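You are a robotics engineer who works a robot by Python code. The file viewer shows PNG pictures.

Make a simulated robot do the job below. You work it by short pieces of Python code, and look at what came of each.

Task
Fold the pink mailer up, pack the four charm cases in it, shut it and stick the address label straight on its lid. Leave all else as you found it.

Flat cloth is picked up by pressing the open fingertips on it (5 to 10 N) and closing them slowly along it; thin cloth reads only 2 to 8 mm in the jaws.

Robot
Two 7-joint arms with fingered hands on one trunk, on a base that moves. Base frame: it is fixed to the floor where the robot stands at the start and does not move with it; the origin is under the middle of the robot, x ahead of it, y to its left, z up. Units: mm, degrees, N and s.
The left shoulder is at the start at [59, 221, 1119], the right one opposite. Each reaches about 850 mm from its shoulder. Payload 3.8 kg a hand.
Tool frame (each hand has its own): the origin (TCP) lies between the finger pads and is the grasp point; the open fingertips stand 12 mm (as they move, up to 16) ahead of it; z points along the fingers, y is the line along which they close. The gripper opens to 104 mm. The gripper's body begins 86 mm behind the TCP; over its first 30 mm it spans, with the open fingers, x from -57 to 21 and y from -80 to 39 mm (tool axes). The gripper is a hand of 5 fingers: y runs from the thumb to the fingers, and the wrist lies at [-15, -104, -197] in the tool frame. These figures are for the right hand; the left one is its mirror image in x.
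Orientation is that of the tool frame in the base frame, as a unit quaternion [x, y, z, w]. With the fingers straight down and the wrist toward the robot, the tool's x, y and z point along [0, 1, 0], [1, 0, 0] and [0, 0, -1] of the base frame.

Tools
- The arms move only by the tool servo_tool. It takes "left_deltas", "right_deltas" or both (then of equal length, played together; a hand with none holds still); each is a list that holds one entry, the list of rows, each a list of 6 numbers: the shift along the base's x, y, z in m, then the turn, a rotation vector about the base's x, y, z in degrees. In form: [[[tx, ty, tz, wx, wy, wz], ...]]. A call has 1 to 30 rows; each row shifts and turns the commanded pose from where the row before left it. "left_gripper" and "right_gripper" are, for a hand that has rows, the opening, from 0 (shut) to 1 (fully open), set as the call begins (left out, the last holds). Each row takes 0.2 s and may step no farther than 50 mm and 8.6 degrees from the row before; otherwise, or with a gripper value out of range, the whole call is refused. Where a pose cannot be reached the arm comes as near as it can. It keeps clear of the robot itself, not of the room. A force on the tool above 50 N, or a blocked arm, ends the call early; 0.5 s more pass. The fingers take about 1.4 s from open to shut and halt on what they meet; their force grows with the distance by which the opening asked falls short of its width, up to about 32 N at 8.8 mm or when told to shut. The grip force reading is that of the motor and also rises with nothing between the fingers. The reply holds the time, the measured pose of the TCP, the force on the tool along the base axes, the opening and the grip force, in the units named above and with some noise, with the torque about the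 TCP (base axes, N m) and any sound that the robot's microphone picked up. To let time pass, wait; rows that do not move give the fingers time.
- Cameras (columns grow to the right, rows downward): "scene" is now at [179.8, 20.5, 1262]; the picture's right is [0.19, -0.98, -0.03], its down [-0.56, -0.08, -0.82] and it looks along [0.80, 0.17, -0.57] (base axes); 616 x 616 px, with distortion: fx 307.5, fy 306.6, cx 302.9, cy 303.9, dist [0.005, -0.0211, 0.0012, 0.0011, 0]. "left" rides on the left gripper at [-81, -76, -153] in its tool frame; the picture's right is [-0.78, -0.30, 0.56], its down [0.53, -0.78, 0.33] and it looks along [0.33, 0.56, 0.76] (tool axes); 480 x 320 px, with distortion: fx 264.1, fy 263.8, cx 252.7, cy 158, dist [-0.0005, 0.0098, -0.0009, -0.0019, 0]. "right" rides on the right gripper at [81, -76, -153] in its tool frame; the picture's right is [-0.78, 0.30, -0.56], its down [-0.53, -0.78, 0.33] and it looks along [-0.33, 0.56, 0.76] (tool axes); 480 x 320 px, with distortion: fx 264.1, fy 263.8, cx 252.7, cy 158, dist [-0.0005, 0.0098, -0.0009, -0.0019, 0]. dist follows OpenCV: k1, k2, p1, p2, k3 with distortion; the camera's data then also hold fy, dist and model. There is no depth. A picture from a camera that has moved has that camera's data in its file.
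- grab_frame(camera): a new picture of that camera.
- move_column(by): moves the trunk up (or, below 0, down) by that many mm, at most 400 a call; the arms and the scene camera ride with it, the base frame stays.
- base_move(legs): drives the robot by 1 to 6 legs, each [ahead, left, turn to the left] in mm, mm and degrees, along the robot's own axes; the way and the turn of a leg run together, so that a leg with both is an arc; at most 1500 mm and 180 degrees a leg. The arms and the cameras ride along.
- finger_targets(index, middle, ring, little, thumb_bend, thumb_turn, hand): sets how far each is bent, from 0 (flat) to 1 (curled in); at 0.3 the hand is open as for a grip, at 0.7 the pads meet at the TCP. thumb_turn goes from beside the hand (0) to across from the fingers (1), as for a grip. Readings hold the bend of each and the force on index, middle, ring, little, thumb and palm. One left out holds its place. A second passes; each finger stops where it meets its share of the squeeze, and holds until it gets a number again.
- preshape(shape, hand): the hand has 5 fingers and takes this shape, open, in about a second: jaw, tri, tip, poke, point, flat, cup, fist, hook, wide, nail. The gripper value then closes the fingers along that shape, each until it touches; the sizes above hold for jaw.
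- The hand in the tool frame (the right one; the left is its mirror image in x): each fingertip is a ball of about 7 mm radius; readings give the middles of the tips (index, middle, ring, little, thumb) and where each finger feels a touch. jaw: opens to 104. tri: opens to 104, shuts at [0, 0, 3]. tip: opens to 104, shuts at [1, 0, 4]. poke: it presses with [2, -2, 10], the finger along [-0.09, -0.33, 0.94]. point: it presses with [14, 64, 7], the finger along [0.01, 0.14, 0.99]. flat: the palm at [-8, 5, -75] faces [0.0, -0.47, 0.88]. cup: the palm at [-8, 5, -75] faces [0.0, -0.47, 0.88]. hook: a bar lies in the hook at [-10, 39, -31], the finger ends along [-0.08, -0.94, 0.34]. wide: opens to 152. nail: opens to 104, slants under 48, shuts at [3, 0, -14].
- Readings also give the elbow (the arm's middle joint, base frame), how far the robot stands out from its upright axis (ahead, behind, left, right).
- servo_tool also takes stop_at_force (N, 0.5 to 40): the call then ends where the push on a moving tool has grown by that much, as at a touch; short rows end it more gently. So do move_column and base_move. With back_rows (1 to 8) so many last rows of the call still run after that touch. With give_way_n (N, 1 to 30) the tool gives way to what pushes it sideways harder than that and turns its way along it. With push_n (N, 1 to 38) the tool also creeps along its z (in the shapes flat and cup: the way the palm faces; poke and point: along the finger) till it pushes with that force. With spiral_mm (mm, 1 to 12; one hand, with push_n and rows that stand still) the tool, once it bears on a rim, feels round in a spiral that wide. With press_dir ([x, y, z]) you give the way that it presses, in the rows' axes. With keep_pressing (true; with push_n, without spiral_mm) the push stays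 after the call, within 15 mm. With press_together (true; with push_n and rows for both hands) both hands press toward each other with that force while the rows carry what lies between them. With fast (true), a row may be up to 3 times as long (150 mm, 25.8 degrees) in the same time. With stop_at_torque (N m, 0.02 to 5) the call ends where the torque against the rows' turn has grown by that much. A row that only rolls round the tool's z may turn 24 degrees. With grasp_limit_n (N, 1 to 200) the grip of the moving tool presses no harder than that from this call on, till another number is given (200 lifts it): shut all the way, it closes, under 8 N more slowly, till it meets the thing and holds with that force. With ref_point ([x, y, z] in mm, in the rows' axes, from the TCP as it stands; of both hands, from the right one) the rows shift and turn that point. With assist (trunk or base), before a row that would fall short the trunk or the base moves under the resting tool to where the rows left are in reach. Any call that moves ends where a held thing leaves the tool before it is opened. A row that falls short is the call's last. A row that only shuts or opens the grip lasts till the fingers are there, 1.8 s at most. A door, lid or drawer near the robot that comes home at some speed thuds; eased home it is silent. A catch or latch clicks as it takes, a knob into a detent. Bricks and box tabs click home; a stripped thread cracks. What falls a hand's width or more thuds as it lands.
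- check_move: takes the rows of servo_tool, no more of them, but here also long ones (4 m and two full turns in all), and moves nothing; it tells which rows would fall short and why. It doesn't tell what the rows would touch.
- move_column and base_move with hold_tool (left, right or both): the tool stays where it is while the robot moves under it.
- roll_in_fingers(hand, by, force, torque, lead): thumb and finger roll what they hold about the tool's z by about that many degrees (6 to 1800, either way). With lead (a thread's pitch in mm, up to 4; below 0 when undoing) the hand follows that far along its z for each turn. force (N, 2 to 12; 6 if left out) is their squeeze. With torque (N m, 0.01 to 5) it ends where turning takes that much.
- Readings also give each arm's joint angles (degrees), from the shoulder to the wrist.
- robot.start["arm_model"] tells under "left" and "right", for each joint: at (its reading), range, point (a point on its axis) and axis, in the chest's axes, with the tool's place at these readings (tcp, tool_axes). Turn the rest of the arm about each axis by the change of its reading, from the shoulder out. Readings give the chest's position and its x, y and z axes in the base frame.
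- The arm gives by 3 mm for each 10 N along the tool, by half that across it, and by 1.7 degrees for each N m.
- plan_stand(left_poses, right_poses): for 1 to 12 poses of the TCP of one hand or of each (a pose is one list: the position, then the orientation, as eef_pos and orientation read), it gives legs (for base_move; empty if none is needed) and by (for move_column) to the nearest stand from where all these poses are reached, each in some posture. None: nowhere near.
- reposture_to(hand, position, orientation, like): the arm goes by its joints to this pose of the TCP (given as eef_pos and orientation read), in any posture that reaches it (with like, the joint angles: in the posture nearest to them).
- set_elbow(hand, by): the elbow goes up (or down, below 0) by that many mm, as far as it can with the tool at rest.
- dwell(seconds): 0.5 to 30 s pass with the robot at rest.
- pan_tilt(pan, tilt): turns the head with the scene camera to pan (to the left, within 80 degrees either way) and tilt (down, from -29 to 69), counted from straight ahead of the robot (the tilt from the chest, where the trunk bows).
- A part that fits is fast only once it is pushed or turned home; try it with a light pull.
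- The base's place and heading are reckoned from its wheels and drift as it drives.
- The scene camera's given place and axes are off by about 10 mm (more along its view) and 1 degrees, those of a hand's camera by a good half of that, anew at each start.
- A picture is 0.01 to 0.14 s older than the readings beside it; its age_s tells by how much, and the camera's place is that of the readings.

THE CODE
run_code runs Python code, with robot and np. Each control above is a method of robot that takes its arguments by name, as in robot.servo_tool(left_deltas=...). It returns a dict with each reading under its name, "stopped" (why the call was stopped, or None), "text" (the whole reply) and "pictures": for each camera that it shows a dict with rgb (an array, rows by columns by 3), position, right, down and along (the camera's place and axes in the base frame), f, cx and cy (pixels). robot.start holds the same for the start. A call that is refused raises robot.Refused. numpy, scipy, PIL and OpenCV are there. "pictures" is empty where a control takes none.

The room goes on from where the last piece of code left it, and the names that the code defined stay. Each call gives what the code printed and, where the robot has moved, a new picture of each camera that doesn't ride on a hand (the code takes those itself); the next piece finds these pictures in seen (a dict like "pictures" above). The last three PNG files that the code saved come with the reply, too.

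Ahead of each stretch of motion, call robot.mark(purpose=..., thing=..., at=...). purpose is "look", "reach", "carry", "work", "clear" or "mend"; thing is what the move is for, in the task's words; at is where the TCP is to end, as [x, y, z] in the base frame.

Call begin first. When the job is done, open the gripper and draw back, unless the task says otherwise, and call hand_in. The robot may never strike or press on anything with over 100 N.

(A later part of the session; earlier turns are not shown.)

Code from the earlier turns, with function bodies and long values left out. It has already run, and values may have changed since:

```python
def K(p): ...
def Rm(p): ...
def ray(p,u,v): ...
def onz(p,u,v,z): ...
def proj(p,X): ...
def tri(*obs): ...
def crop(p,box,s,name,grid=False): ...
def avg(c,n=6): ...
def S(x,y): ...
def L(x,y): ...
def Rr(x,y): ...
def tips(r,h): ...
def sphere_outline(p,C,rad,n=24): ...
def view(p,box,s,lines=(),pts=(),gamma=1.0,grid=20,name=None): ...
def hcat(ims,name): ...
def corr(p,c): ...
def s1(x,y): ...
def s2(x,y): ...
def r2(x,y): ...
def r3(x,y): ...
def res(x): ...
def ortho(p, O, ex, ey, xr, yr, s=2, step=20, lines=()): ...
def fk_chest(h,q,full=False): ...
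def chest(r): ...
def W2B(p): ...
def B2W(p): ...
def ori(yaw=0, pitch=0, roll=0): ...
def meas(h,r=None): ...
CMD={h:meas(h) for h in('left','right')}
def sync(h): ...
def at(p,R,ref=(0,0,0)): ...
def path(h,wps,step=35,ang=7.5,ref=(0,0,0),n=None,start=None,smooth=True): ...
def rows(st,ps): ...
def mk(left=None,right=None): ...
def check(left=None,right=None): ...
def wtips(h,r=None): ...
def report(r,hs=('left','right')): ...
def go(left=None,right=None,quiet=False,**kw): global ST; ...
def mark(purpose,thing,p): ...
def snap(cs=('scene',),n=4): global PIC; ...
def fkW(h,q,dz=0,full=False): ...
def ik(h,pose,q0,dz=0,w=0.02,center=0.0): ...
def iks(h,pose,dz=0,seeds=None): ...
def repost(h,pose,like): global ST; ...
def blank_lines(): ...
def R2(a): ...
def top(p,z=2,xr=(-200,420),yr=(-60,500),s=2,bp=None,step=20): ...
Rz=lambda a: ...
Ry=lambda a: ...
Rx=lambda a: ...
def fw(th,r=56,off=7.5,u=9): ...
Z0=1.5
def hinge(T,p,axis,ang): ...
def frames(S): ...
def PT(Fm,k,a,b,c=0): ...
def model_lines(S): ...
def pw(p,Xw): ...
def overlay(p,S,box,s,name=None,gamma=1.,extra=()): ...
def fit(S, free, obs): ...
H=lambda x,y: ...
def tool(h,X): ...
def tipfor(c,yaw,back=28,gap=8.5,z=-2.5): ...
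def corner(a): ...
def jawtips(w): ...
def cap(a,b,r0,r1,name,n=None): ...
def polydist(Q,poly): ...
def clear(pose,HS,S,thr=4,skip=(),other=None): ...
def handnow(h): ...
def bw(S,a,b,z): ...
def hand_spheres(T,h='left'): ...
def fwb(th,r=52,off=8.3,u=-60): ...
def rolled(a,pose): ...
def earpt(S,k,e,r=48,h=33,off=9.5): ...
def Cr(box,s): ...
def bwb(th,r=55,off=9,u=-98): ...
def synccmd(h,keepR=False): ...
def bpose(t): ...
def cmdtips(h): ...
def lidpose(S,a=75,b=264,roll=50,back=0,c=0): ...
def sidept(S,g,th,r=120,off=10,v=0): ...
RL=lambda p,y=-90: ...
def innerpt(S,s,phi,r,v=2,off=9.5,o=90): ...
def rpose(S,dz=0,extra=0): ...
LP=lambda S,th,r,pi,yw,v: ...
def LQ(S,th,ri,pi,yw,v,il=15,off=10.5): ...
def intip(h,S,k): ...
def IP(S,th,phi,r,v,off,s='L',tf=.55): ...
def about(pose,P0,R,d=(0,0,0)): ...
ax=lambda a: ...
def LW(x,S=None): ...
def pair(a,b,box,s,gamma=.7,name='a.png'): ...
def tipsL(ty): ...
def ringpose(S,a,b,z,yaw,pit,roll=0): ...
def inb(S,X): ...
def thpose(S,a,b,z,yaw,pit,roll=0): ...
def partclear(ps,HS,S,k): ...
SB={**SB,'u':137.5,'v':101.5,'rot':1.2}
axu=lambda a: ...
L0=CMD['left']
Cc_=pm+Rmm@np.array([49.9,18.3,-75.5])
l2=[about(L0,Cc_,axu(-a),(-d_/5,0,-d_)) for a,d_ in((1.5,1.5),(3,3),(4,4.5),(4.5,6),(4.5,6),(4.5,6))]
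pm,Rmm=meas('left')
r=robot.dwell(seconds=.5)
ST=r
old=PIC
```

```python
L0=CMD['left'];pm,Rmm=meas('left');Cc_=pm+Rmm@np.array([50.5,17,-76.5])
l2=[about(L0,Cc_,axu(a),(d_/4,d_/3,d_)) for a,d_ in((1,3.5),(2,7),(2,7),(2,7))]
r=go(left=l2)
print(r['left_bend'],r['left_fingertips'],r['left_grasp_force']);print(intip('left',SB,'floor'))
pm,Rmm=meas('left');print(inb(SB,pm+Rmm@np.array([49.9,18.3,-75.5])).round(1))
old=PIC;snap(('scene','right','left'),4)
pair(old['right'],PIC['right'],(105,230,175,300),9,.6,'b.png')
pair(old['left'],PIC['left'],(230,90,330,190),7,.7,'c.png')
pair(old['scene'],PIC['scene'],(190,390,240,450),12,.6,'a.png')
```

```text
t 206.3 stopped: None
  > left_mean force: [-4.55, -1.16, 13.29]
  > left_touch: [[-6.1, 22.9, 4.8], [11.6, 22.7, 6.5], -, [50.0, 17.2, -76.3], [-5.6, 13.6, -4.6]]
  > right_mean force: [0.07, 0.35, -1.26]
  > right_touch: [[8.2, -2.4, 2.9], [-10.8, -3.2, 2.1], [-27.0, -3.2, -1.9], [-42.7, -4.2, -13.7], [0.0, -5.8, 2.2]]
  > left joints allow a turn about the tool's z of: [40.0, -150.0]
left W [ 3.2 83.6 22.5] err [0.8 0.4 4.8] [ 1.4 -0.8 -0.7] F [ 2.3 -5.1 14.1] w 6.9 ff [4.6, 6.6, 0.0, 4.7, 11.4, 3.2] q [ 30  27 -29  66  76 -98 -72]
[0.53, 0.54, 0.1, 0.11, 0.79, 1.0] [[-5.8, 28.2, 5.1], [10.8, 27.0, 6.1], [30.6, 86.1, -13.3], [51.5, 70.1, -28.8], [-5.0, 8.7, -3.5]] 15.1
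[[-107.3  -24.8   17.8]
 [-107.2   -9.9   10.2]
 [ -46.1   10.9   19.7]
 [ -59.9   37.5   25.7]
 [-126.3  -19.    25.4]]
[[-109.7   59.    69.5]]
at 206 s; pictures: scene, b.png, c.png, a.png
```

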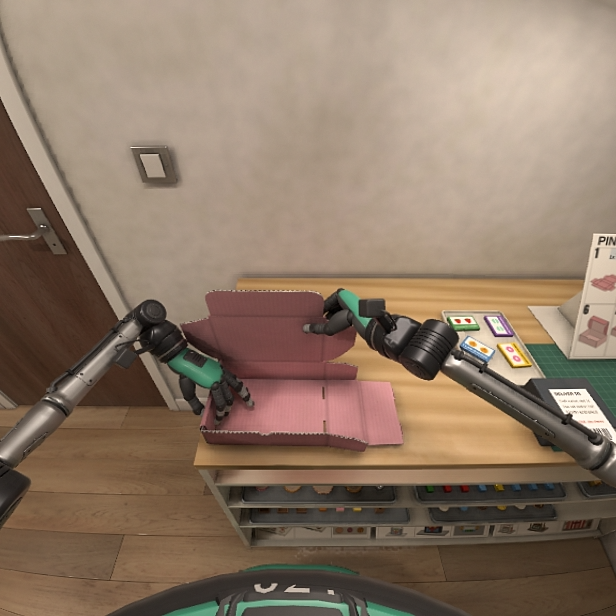

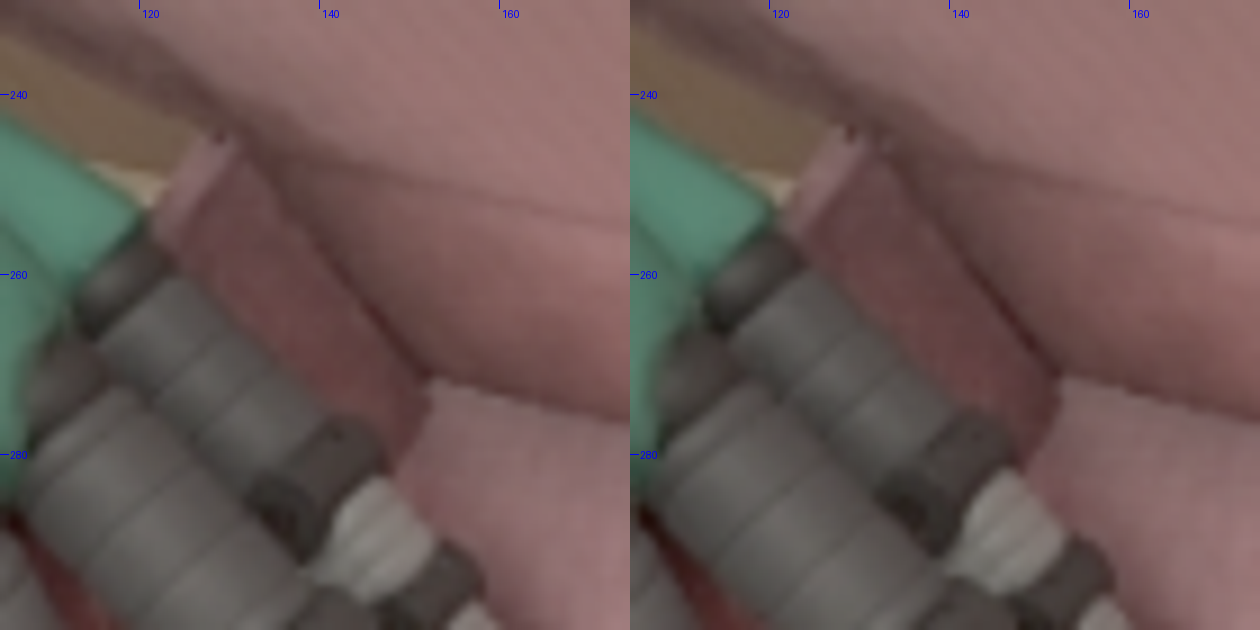

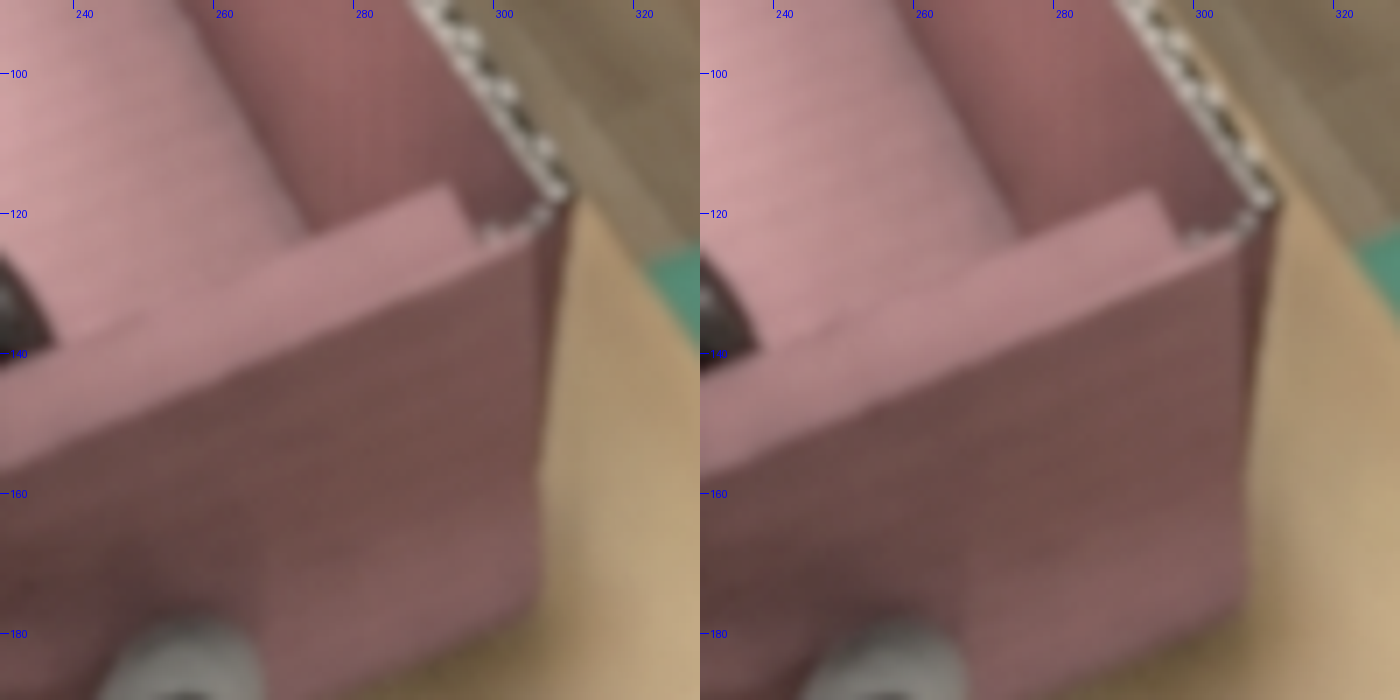

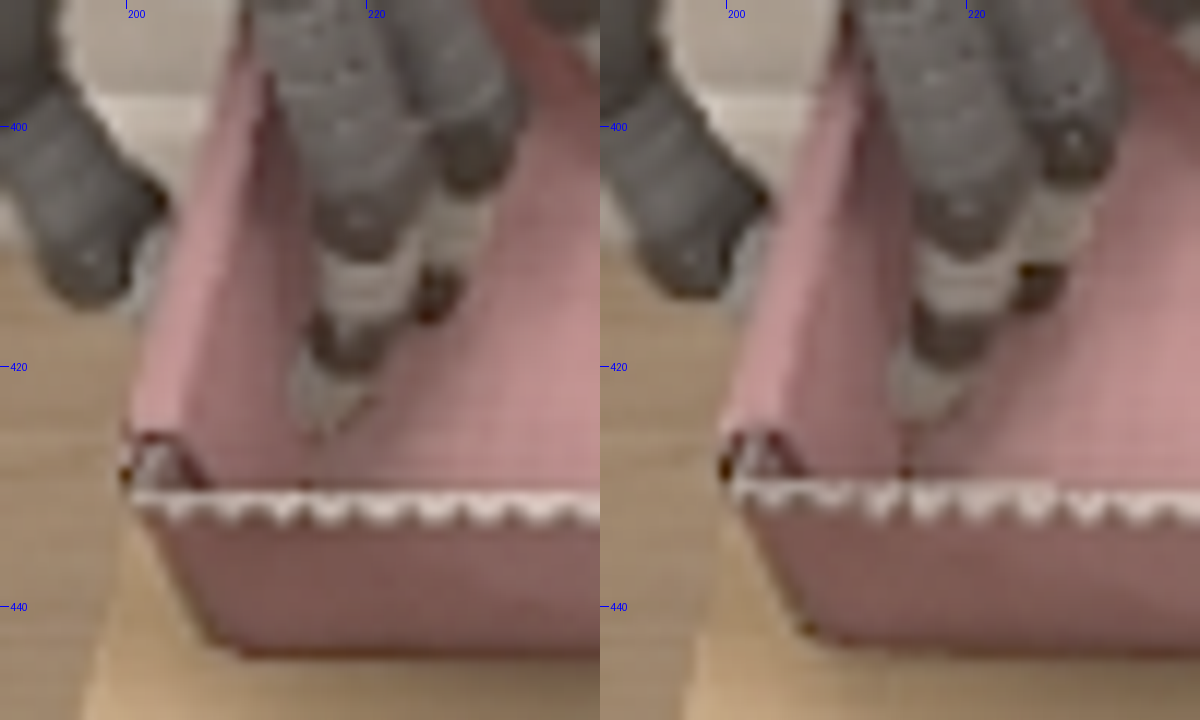

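```python
KNOWN=set(ST.keys())|{'left joints allow a turn about the tool\'s z of','right joints allow a turn about the tool\'s z of'}
_report=report
def report(r,hs=('left','right')):
    new={k:r[k] for k in r if k not in KNOWN}
    if new: print('  NEW',new)
    _report(r,hs)
L0=CMD['left'];pm,Rmm=meas('left');Cc_=pm+Rmm@np.array([50.5,17,-76.5])
l2=[about(L0,Cc_,axu(a),(d_/7,0,d_)) for a,d_ in((.7,3),(1.4,6))]
r=go(left=l2)
r=robot.finger_targets(hand='left',index=.45,middle=.46);ST=r;report(r,['left']);print(r['left_bend'],r['left_fingertips'])
r=robot.dwell(seconds=.5);ST=r;report(r,['left']);print(r['left_bend'],r['left_fingertips'])
old=PIC;snap(('scene','right','left'),4)
pair(old['right'],PIC['right'],(105,230,175,300),9,.6,'b.png')
pair(old['scene'],PIC['scene'],(190,390,240,450),12,.6,'a.png')
```

```text
t 207.1 stopped: None
  > left_touch: [[-7.1, 22.8, 4.7], [11.2, 22.3, 5.7], -, [50.2, 17.3, -76.6], [-5.9, 13.7, -4.2]]
  > right_touch: [[7.8, -2.3, 2.7], [-11.2, -3.2, 1.7], [-27.2, -3.2, -2.4], [-42.0, -3.9, -13.4], [0.4, -6.6, 3.6]]
  > left joints allow a turn about the tool's z of: [50.0, -150.0]
left W [ 3.1 84.7 24.4] err [-0.1  0.2  2.5] [ 0.3 -0.2 -0.1] F [-0.9 -2.2  4.8] w 6.8 ff [3.8, 6.0, 0.0, 1.6, 11.1, 0.8] q [ 29  27 -29  67  76 -98 -71]
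t 208.0 stopped: None
  > left_mean force: [-1.73, 2.28, 3.89]
  > left_touch: [-, -, -, [49.3, 17.8, -75.3], [-6.2, 16.2, -5.3]]
  > right_mean force: [1.3, -1.02, 0.46]
  > right_touch: [[7.9, -2.2, 3.4], [-10.0, -2.5, 1.4], [-27.2, -3.5, -1.4], [-40.8, -3.5, -13.1], [0.4, -6.8, 2.3]]
left W [ 2.7 83.9 24.6] err [-0.6 -0.6  2.7] [ 0.4  0.1 -0.3] F [-2.9 -1.4  3.8] w 15.8 ff [0.1, 0.0, 0.0, 4.8, 5.7, 1.2] q [ 29  27 -29  67  75 -98 -71]
[0.44, 0.46, 0.1, 0.12, 0.81, 1.0] [[-6.5, 38.9, 4.8], [10.8, 36.6, 4.9], [30.6, 86.1, -13.3], [51.5, 68.6, -28.3], [-6.7, 10.5, -5.1]]
t 208.5 stopped: None
  > left_mean force: [-2.07, 3.06, 3.91]
  > left_touch: [-, -, -, [49.9, 17.4, -76.1], [-5.6, 15.3, -6.3]]
  > right_mean force: [1.84, -1.52, 0.84]
  > right_touch: [[7.8, -1.8, 3.2], [-10.9, -3.0, 1.9], [-26.0, -2.1, -1.2], [-41.1, -2.4, -12.7], [-0.9, -6.7, 2.5]]
left W [ 2.7 83.9 24.6] err [-0.6 -0.6  2.7] [ 0.5 -0.  -0.3] F [-2.6 -1.7  3.7] w 15.7 ff [0.1, 0.0, 0.0, 4.9, 5.9, 1.3] q [ 29  27 -29  67  75 -98 -71]
[0.44, 0.46, 0.1, 0.12, 0.81, 1.0] [[-6.5, 38.9, 4.8], [10.8, 36.6, 4.9], [30.6, 86.1, -13.3], [51.5, 68.6, -28.3], [-6.7, 10.5, -5.1]]
at 209 s; pictures: scene, b.png, a.png
```

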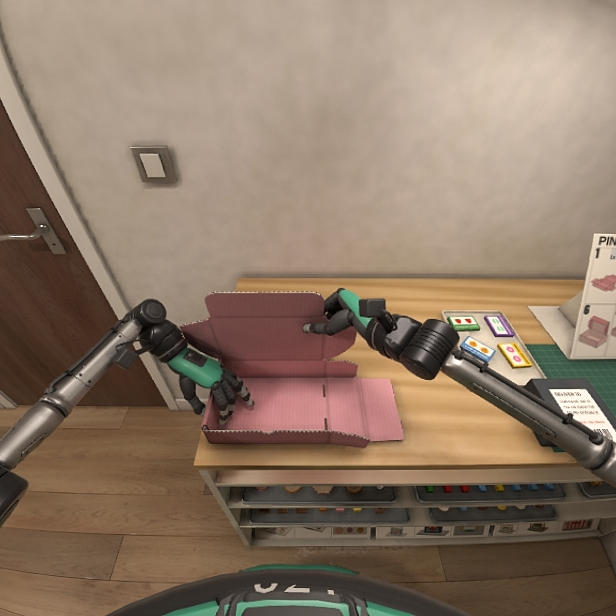

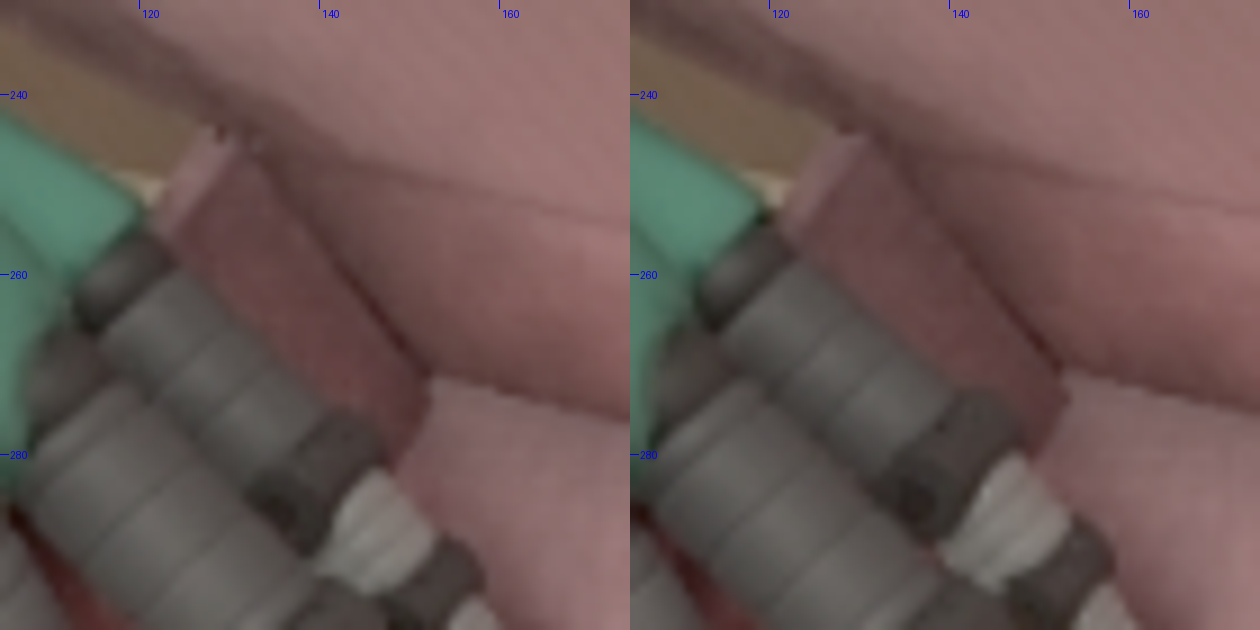

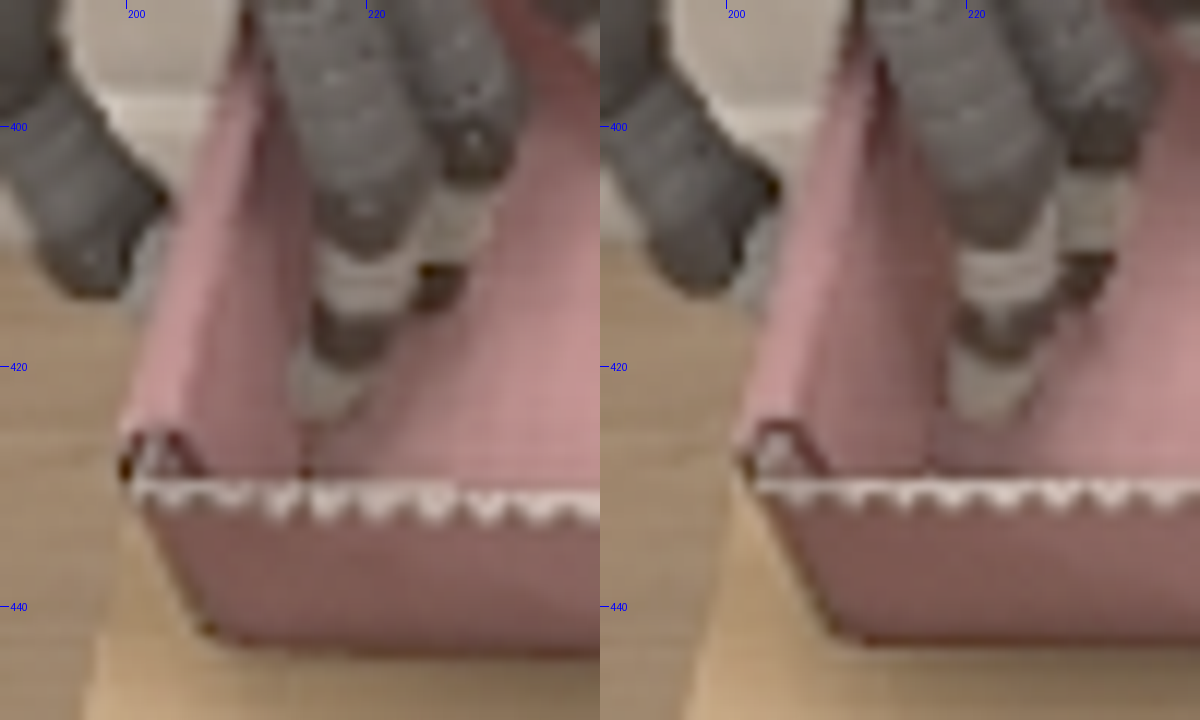

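```python
pm,Rmm=meas('left')
SB={**SB,'u':138,'v':107,'rot':1}
ps=(bw(SB,-128,-12,34+Z0),ori(-90+SB['rot'],-6,0))
print(inb(SB,pm).round(1))
mid=(CMD['left'][0]+[-2,0,7],CMD['left'][1])
l2=path('left',[mid,ps],step=6,ang=6)
r=go(left=l2+[l2[-1]]*2)
print(intip('left',SB,'floor'))
old=PIC;snap(('scene','right','left'),4)
view(PIC['right'],(80,220,200,320),9,name='b.png',gamma=.6)
overlay(PIC['scene'],SB,(150,280,410,470),5,'a.png',gamma=.7)
```

```text
[[-135.8  -20.7   22.4]]
  NEW {'stopped in row 4 (left hand)': 'the held thing left the tool; the commanded pose is now the measured one'}
t 209.7 stopped: stopped in row 4 (left hand): the held thing left the tool; the commanded pose is now the measured one
  > left_touch: [-, [11.0, 31.6, 7.3], -, -, [-6.1, 18.6, -7.6]]
  > right_touch: [[8.3, -2.3, 2.7], [-9.8, -2.5, 2.1], [-26.3, -3.2, -1.8], [-42.4, -2.8, -13.8], [1.6, -5.3, 2.7]]
  > left joints allow a turn about the tool's z of: [110.0, -180.0]
  > stopped in row 4 (left hand): the held thing left the tool; the commanded pose is now the measured one
left W [ 0.7 84.2 29.7] err [-9.5 -8.5 -5.8] [-17.8  -2.4  -2.1] F [-1.3 -1.4 -0.7] w 13.0 ff [0.0, 1.1, 0.1, 0.0, 2.9, 0.1] q [ 25  30 -28  76  74 -94 -69]
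[[-100.8  -30.1   22.4]
 [-101.2  -13.8   17.6]
 [ -49.8    7.4   26.2]
 [ -65.3   32.9   35. ]
 [-125.7  -24.6   35.8]]
at 210 s; pictures: scene, b.png, a.png
```

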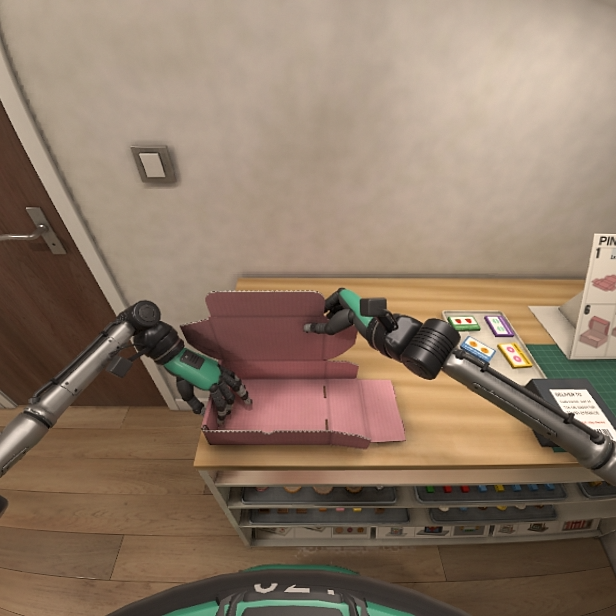

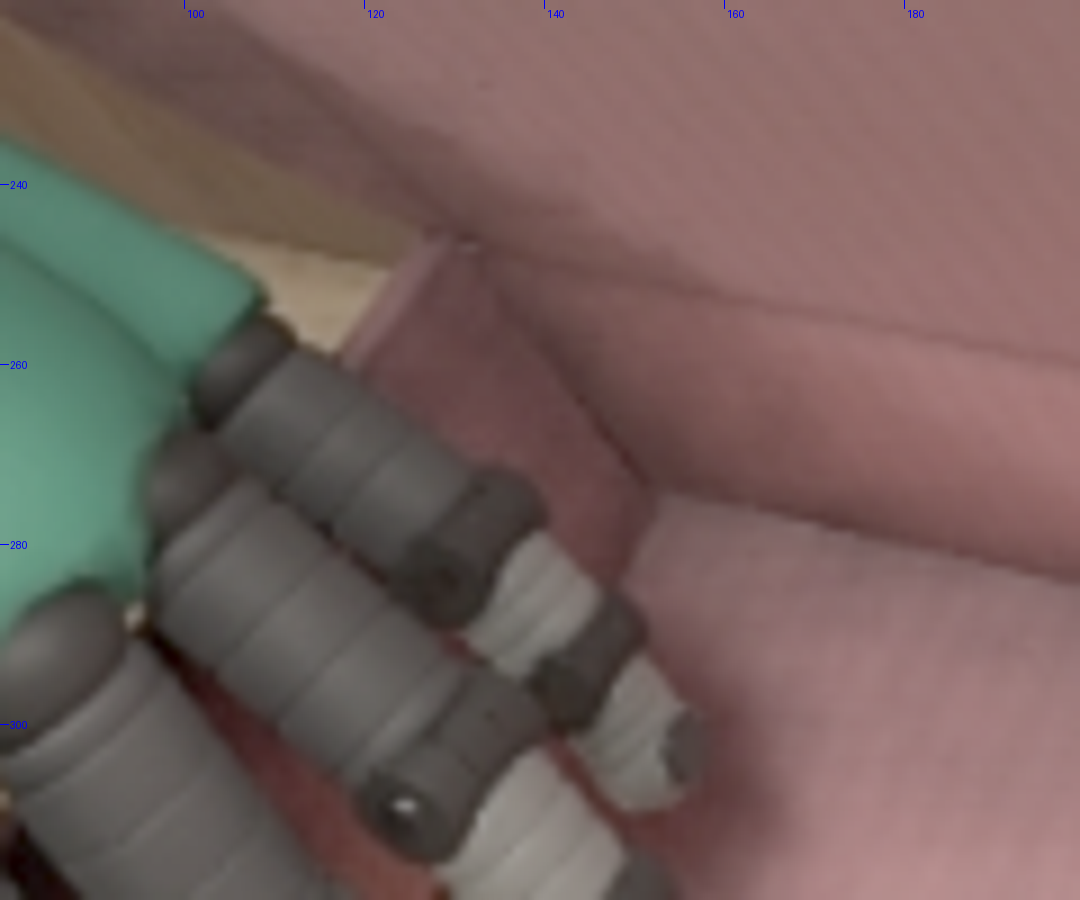

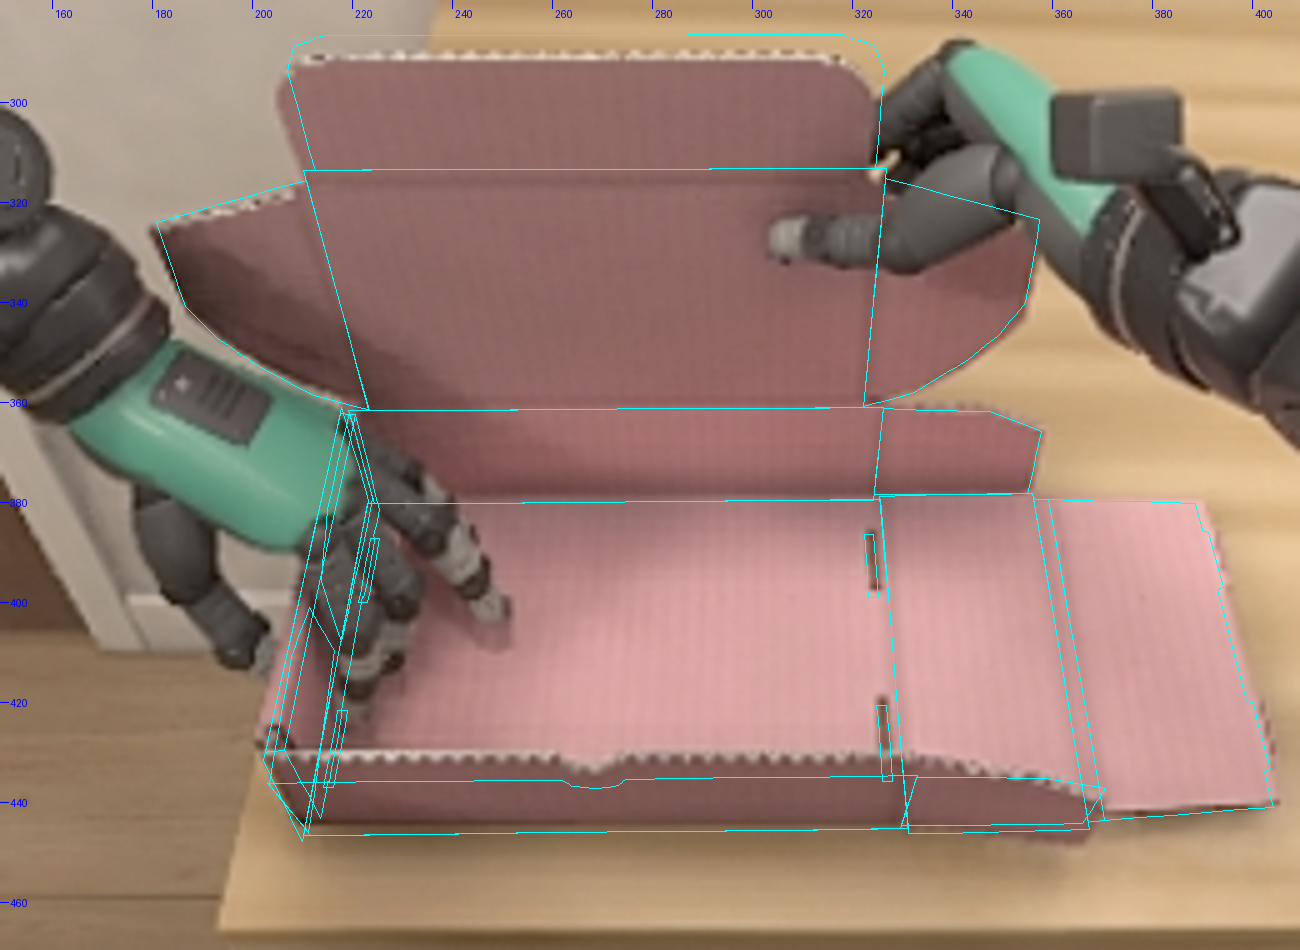

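```python
ps=(bw(SB,-132,-14,34+Z0),ori(-90+SB['rot'],-6,0))
l2=path('left',[ps],step=6,ang=5)
r=go(left=l2+[l2[-1]]*3,left_gripper=.8)
print(intip('left',SB,'floor'))
old=PIC;snap(('scene','right','left'),4)
view(PIC['right'],(80,220,200,320),9,name='b.png',gamma=.6)
overlay(PIC['scene'],SB,(150,280,410,470),5,'a.png',gamma=.7)
view(PIC['scene'],(190,350,260,460),10,name='c.png',gamma=.6)
```

```text
t 211.6 stopped: None
  > left_mean force: [-0.18, -0.12, 0.43]
  > left_touch: [-, [12.4, 49.7, 8.2], -, -, -]
  > right_mean force: [-0.01, 0.12, -0.36]
  > right_touch: [[6.2, -1.9, 4.3], [-9.1, -4.2, 1.6], [-25.9, -4.5, -2.4], -, [0.0, -6.3, 3.4]]
  > left joints allow a turn about the tool's z of: [140.0, -120.0]
left W [ 7.4 90.3 35.1] err [ 1.2 -0.4 -0.4] [ 0.1 -0.4 -0.1] F [ 0.  -0.7  0.6] w 89.7 ff [0.0, 0.6, 0.0, 0.0, 0.0, 0.0] q [ 14  36 -25  96  67 -80 -68]
[[ -73.3  -21.7   24.5]
 [ -76.2   -3.6   24.4]
 [ -71.5   13.4   26.8]
 [ -72.5   28.3   46.8]
 [-180.3  -13.7   34.3]]
at 212 s; pictures: scene, b.png, a.png, c.png
```

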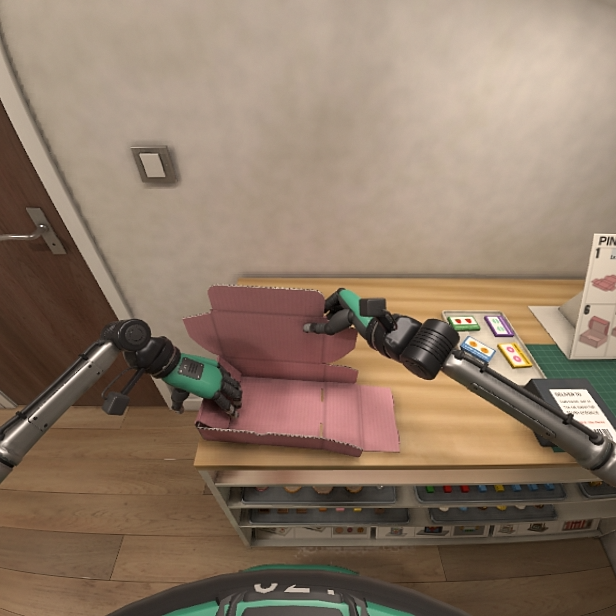

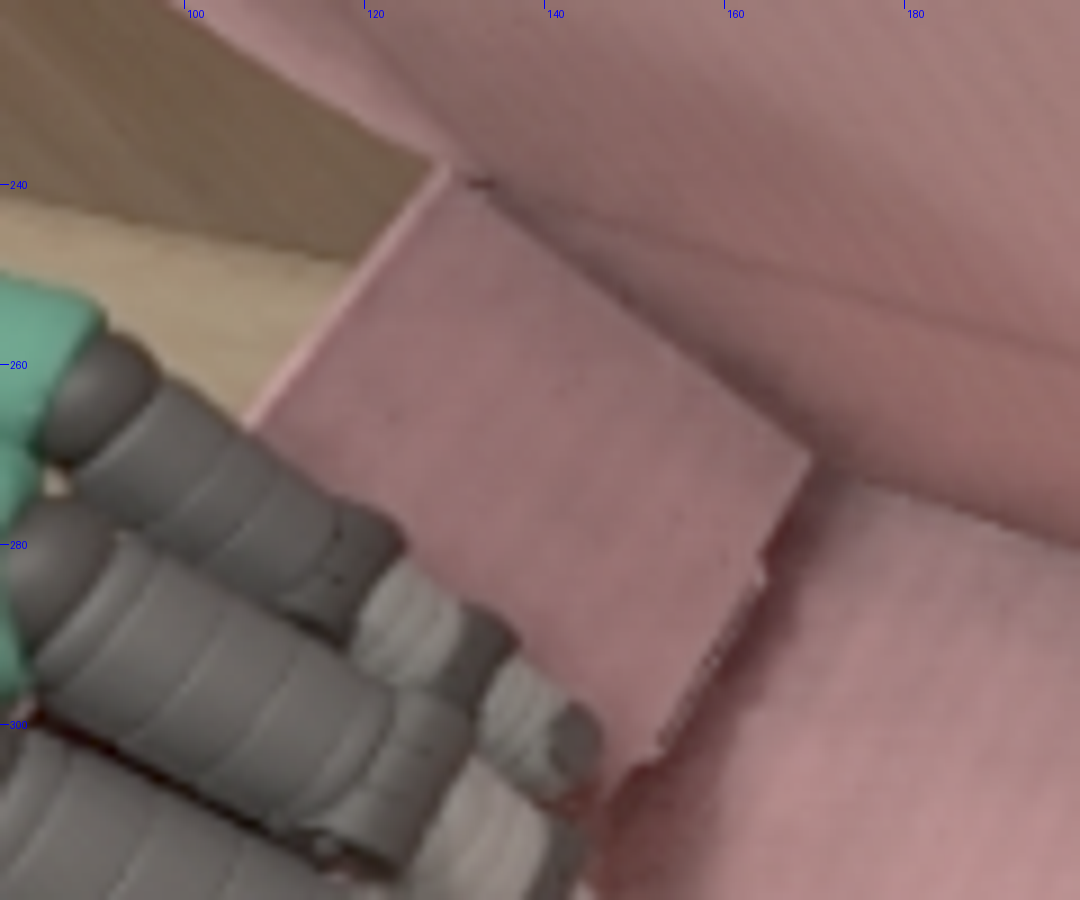

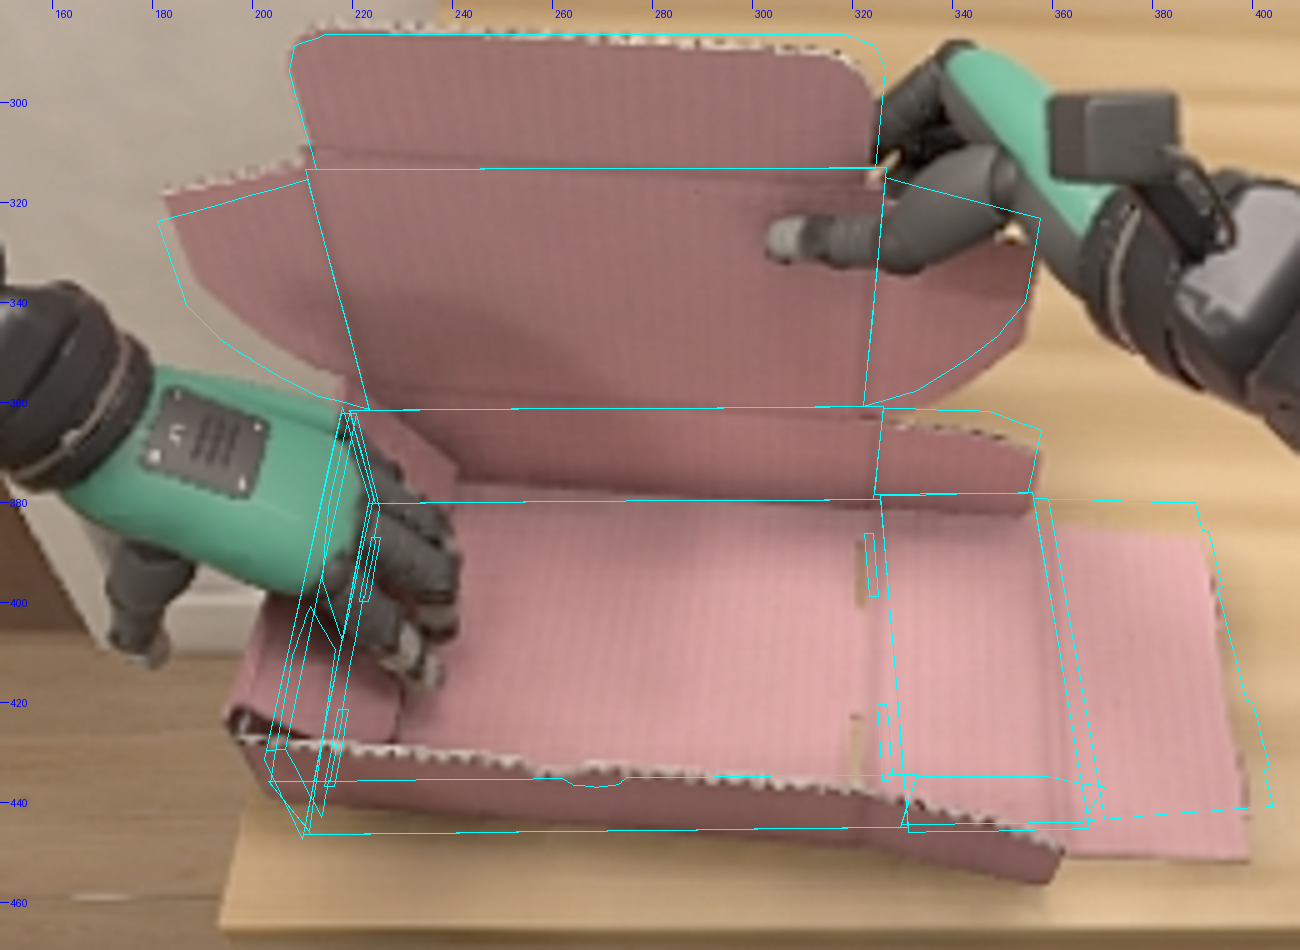

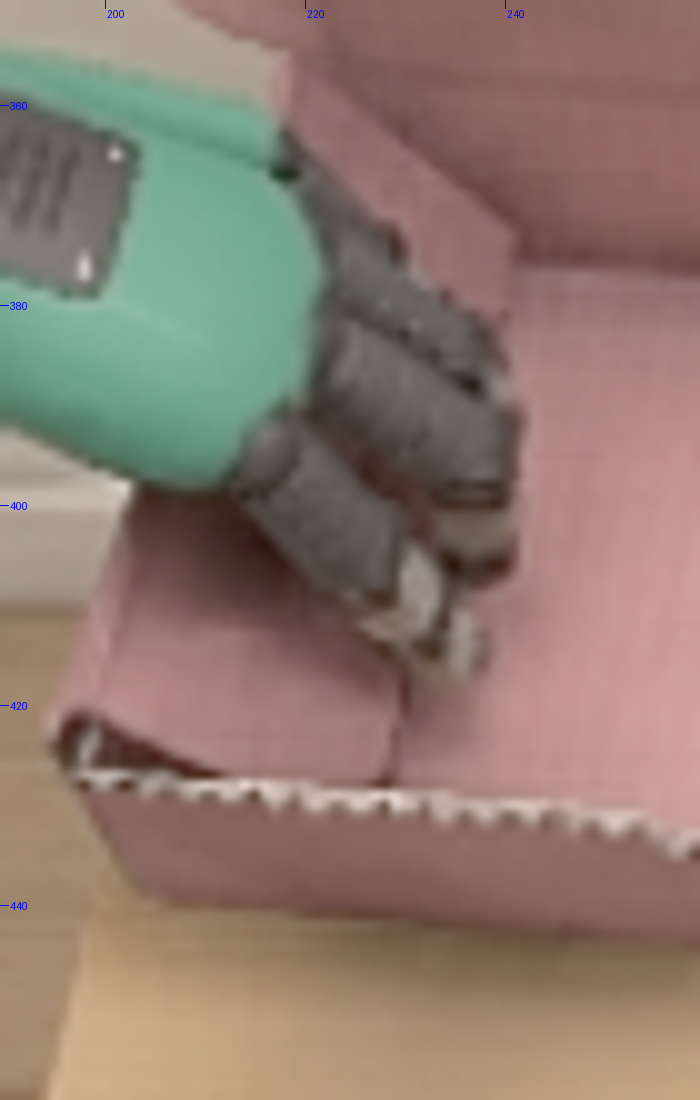

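```python
HIST={'open145':PIC,'stop':old}
pr=PIC['right'];cp=B2W(pr['position']);print(cp.round(1),inb(SB,cp).round(1))
snap(('scene','right','left'),10);HIST['open145']=PIC
view(PIC['right'],(100,228,180,310),13,name='a.png',gamma=.6,grid=10)
view(PIC['left'],(180,60,330,210),7,name='b.png',gamma=.7,grid=10)
view(PIC['scene'],(188,345,250,450),10,name='c.png',gamma=.6,grid=10)
```

```text
[274.8  66.7 334.3] [[134.3 -42.7 333.5]]
at 212 s; pictures: a.png, b.png, c.png
```

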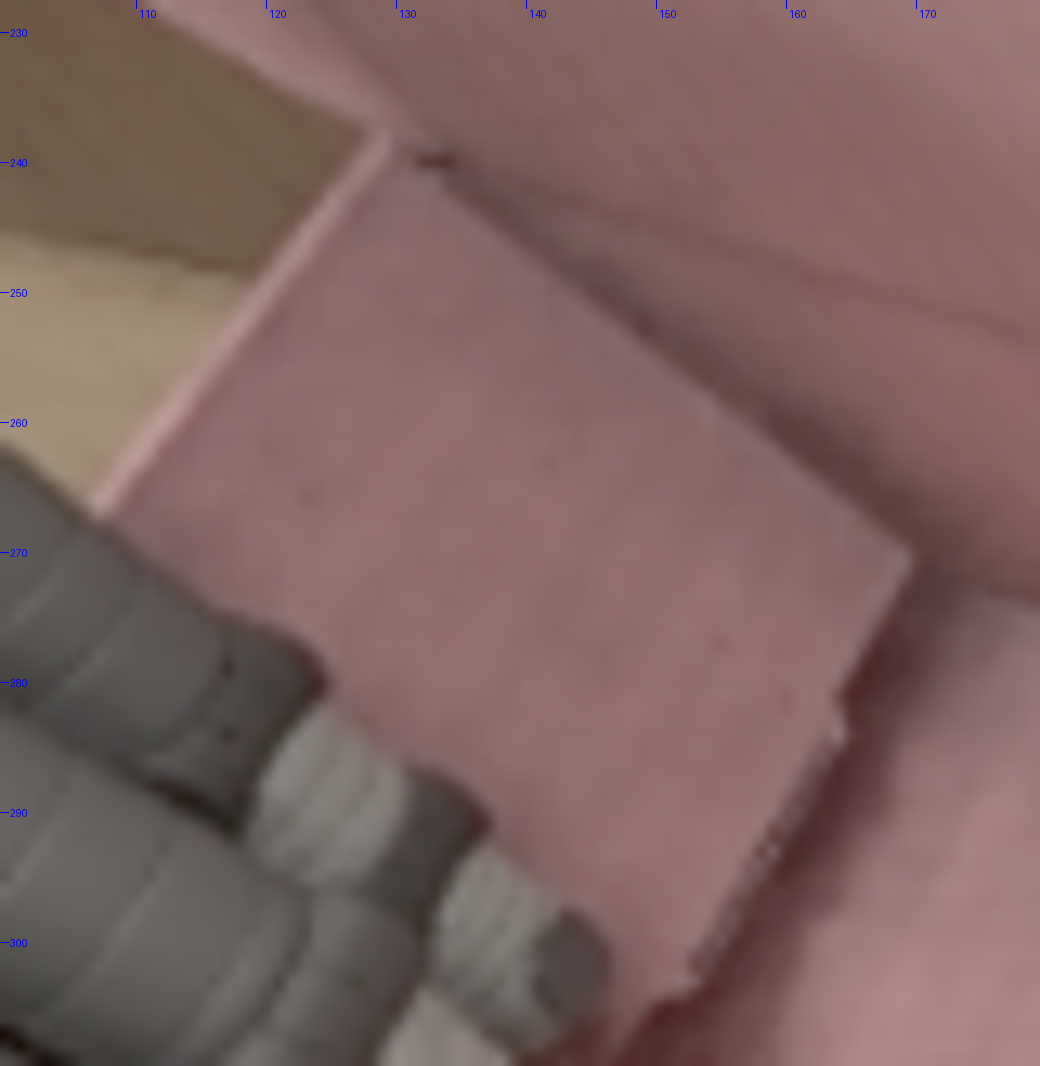

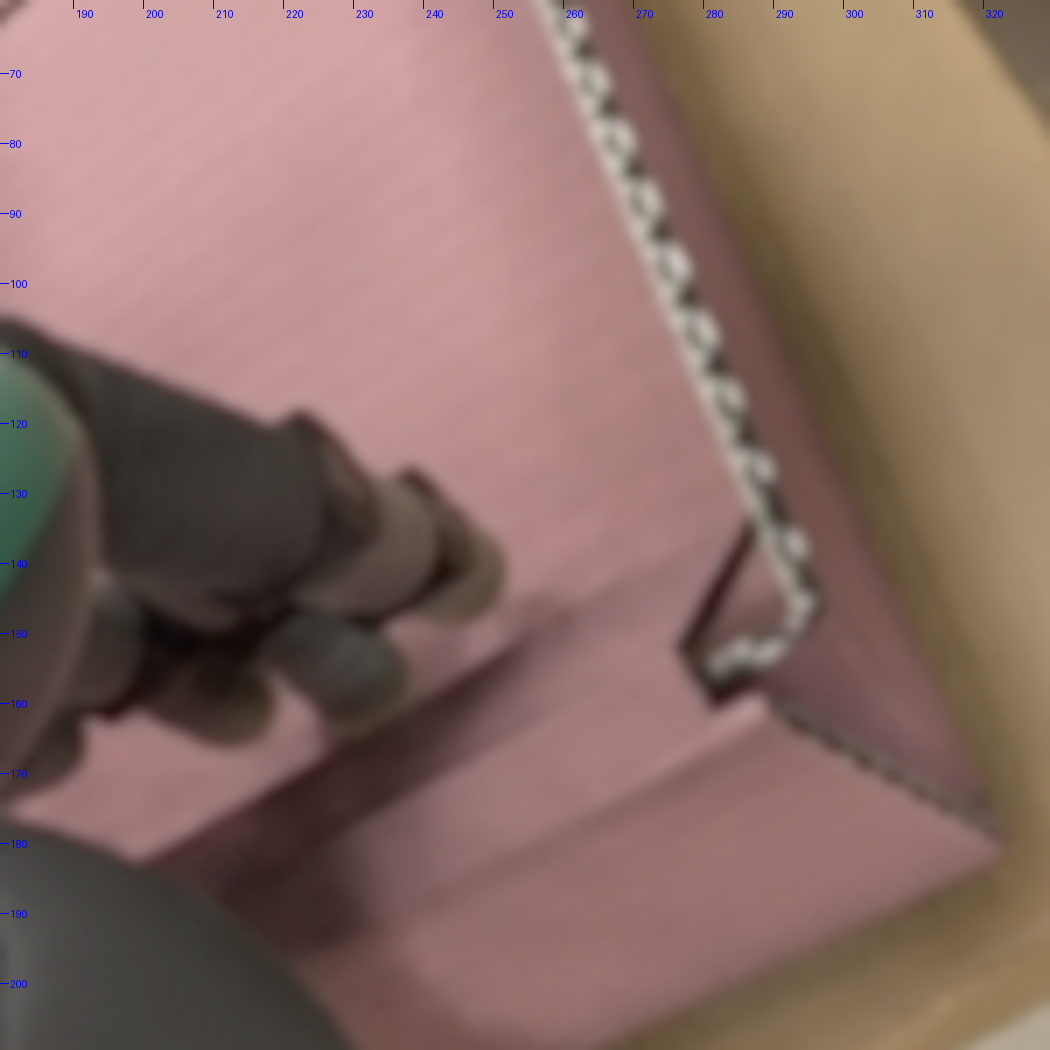

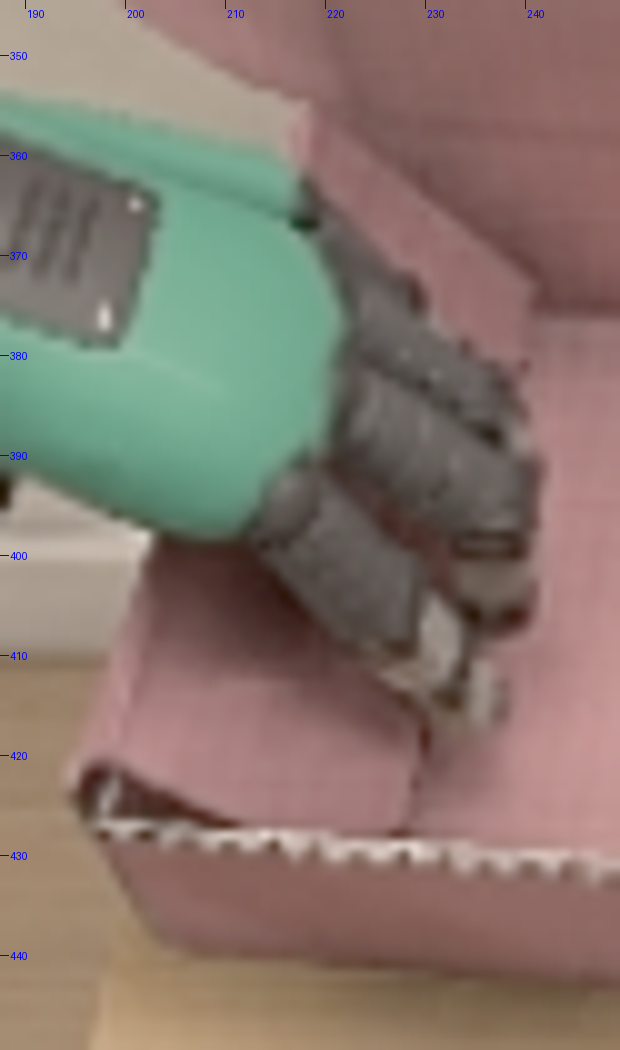

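```python
p=PIC['scene'];pr=PIC['right'];pl=PIC['left'];A=Cr((150,280,410,470),5);A10=Cr((188,345,250,450),10);R13=Cr((100,228,180,310),13);L7=Cr((180,60,330,210),7)
obs=[(p,'floor',109,55,*A(862,541)),(p,'floor',109,24,*A(860,607)),(p,'floor',109,-24,*A(857,714)),(p,'iR',257.5,68,*A(1208,537)),(p,'iR',257.5,-68,*A(1249,860)),
(p,'F',-112.5,-142.5,*A10(92,825)),(p,'eBR',182,124,*A(1041,449)),(p,'dL',-163,258,*A(164,196)),(p,'iL',-257.5,68,*A10(538,287)),(p,'iL',-191.5,-71.5,*A10(100,763)),(p,'oL',-185,75,*A10(298,103)),
(pr,'iL',-257.5,68,*R13(910,555)),(pr,'oL',-185,75,*R13(378,132)),(pl,'oL',-115.5,-75,*L7(1002,850)),(pl,'F',-112.5,-142.5,*L7(805,603)),(pl,'oL',-185,-75,*L7(765,700)),(pl,'iL',-191.5,-71.5,*L7(683,650))]
S1=fit({**SB,'tL':70,'iL':70,'u':130,'rot':-3},['u','v','rot','F','B','lid','iL','oL'],obs)
print(intip('left',S1,'floor'),inb(S1,CMD['left'][0]),intip('right',S1,'floor'))
SB=S1
# trial pose for the right hand
Sf={**SB,'u':138,'v':105,'rot':0,'oL':90,'tL':90,'iL':90,'F':90,'B':90,'eFL':90,'eBL':90}
TLp=np.array([[-6,31,4],[11,31,3.5],[28,31,0],[42,32,-12],[-3,11,-2.]]);LPs=(bw(Sf,-133,0,28+Z0),ori(-90,-3,0));HLp=hand_spheres(TLp,'left')
for w,yaw,pit,rol in[(22,25,35,8),(24,35,40,8),(22,15,35,10)]:
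    T=jawtips(w);TR=T*[-1,1,1];Hs=hand_spheres(T,'right');ps=at(bw(Sf,-109,-55,79+Z0),ori(yaw,pit,rol),TR[0])
    print(w,yaw,inb(Sf,ps[0]+TR@ps[1].T).round().tolist(),clear(ps,Hs,Sf,thr=6,other=(LPs,HLp)))
    q,e=ik('right',ps,np.array(ST['right_joint angles']),0,w=.002,center=1.);print('  ',q.round(),e,fkW('right',q,0,True)[2][3].round(),fkW('right',q,0,True)[2][5].round())
```

```text
rms 0.82 {'u': 128.9, 'v': 111.5, 'rot': -4.3, 'F': 82.9, 'B': 85.3, 'lid': 9.5, 'iL': 74.4, 'oL': 87.0}
[[ -61.5  -32.1   24.6]
 [ -66.2  -14.4   24.5]
 [ -63.     3.    26.8]
 [ -65.4   17.7   46.8]
 [-168.9  -34.    34.4]] [[-120.90608824  -29.91072273   33.36739749]] [[ 67.8  75.1 194.3]
 [ 79.6  76.3 184.2]
 [ 93.5  76.4 174. ]
 [111.1  81.8 169.7]
 [ 72.3  63.2 190.2]]
22 25 [[-109.0, -55.0, 78.0], [-94.0, -48.0, 77.0], [-79.0, -43.0, 78.0], [-60.0, -42.0, 85.0], [-93.0, -82.0, 57.0]] {'F': ('thumbtip', 0.3), 'eFL': ('indextip', 4.4), 'oL': ('indextip', 2.9), 'tL': ('indextip', 1.0), 'iL': ('indextip', 1.0), 'other': ('middle', 'index', 13.7)}
   [  7.  15. -70. 103. -52. -46.  78.] 0.0008092675227410797 [ 458. -248.  193.] [ 151. -131.  171.]
24 35 [[-109.0, -55.0, 78.0], [-95.0, -46.0, 77.0], [-81.0, -38.0, 77.0], [-62.0, -35.0, 84.0], [-90.0, -79.0, 54.0]] {'F': ('thumbtip', -2.9), 'eFL': ('indextip', 4.4), 'oL': ('indextip', 2.9), 'tL': ('indextip', 1.0), 'iL': ('indextip', 1.0), 'other': ('middle', 'index', 12.6)}
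   [  5.  18. -66. 102. -57. -30.  81.] 0.000908561366518115 [ 478. -255.  195.] [ 183. -116.  152.]
22 15 [[-109.0, -55.0, 78.0], [-93.0, -51.0, 76.0], [-77.0, -48.0, 76.0], [-58.0, -51.0, 83.0], [-99.0, -84.0, 57.0]] {'F': ('thumbtip', 2.8), 'eFL': ('indextip', 4.4), 'oL': ('indextip', 2.9), 'tL': ('indextip', 1.0), 'iL': ('indextip', 1.0)}
   [  6.   9. -72.  99. -59. -56.  86.] 0.00137178369337338 [ 432. -254.  189.] [ 121. -149.  170.]
at 212 s; pictures: none, as the robot has not moved
```

```python
import inspect
snap(('scene','left','right'))
view(PIC['scene'],(120,220,470,500),3,gamma=.8,name='a.png')
view(PIC['left'],(0,0,480,320),2,gamma=.7,name='b.png')
view(PIC['right'],(0,0,480,320),2,gamma=.7,name='c.png')
```

```text
at 212 s; pictures: a.png, b.png, c.png
```

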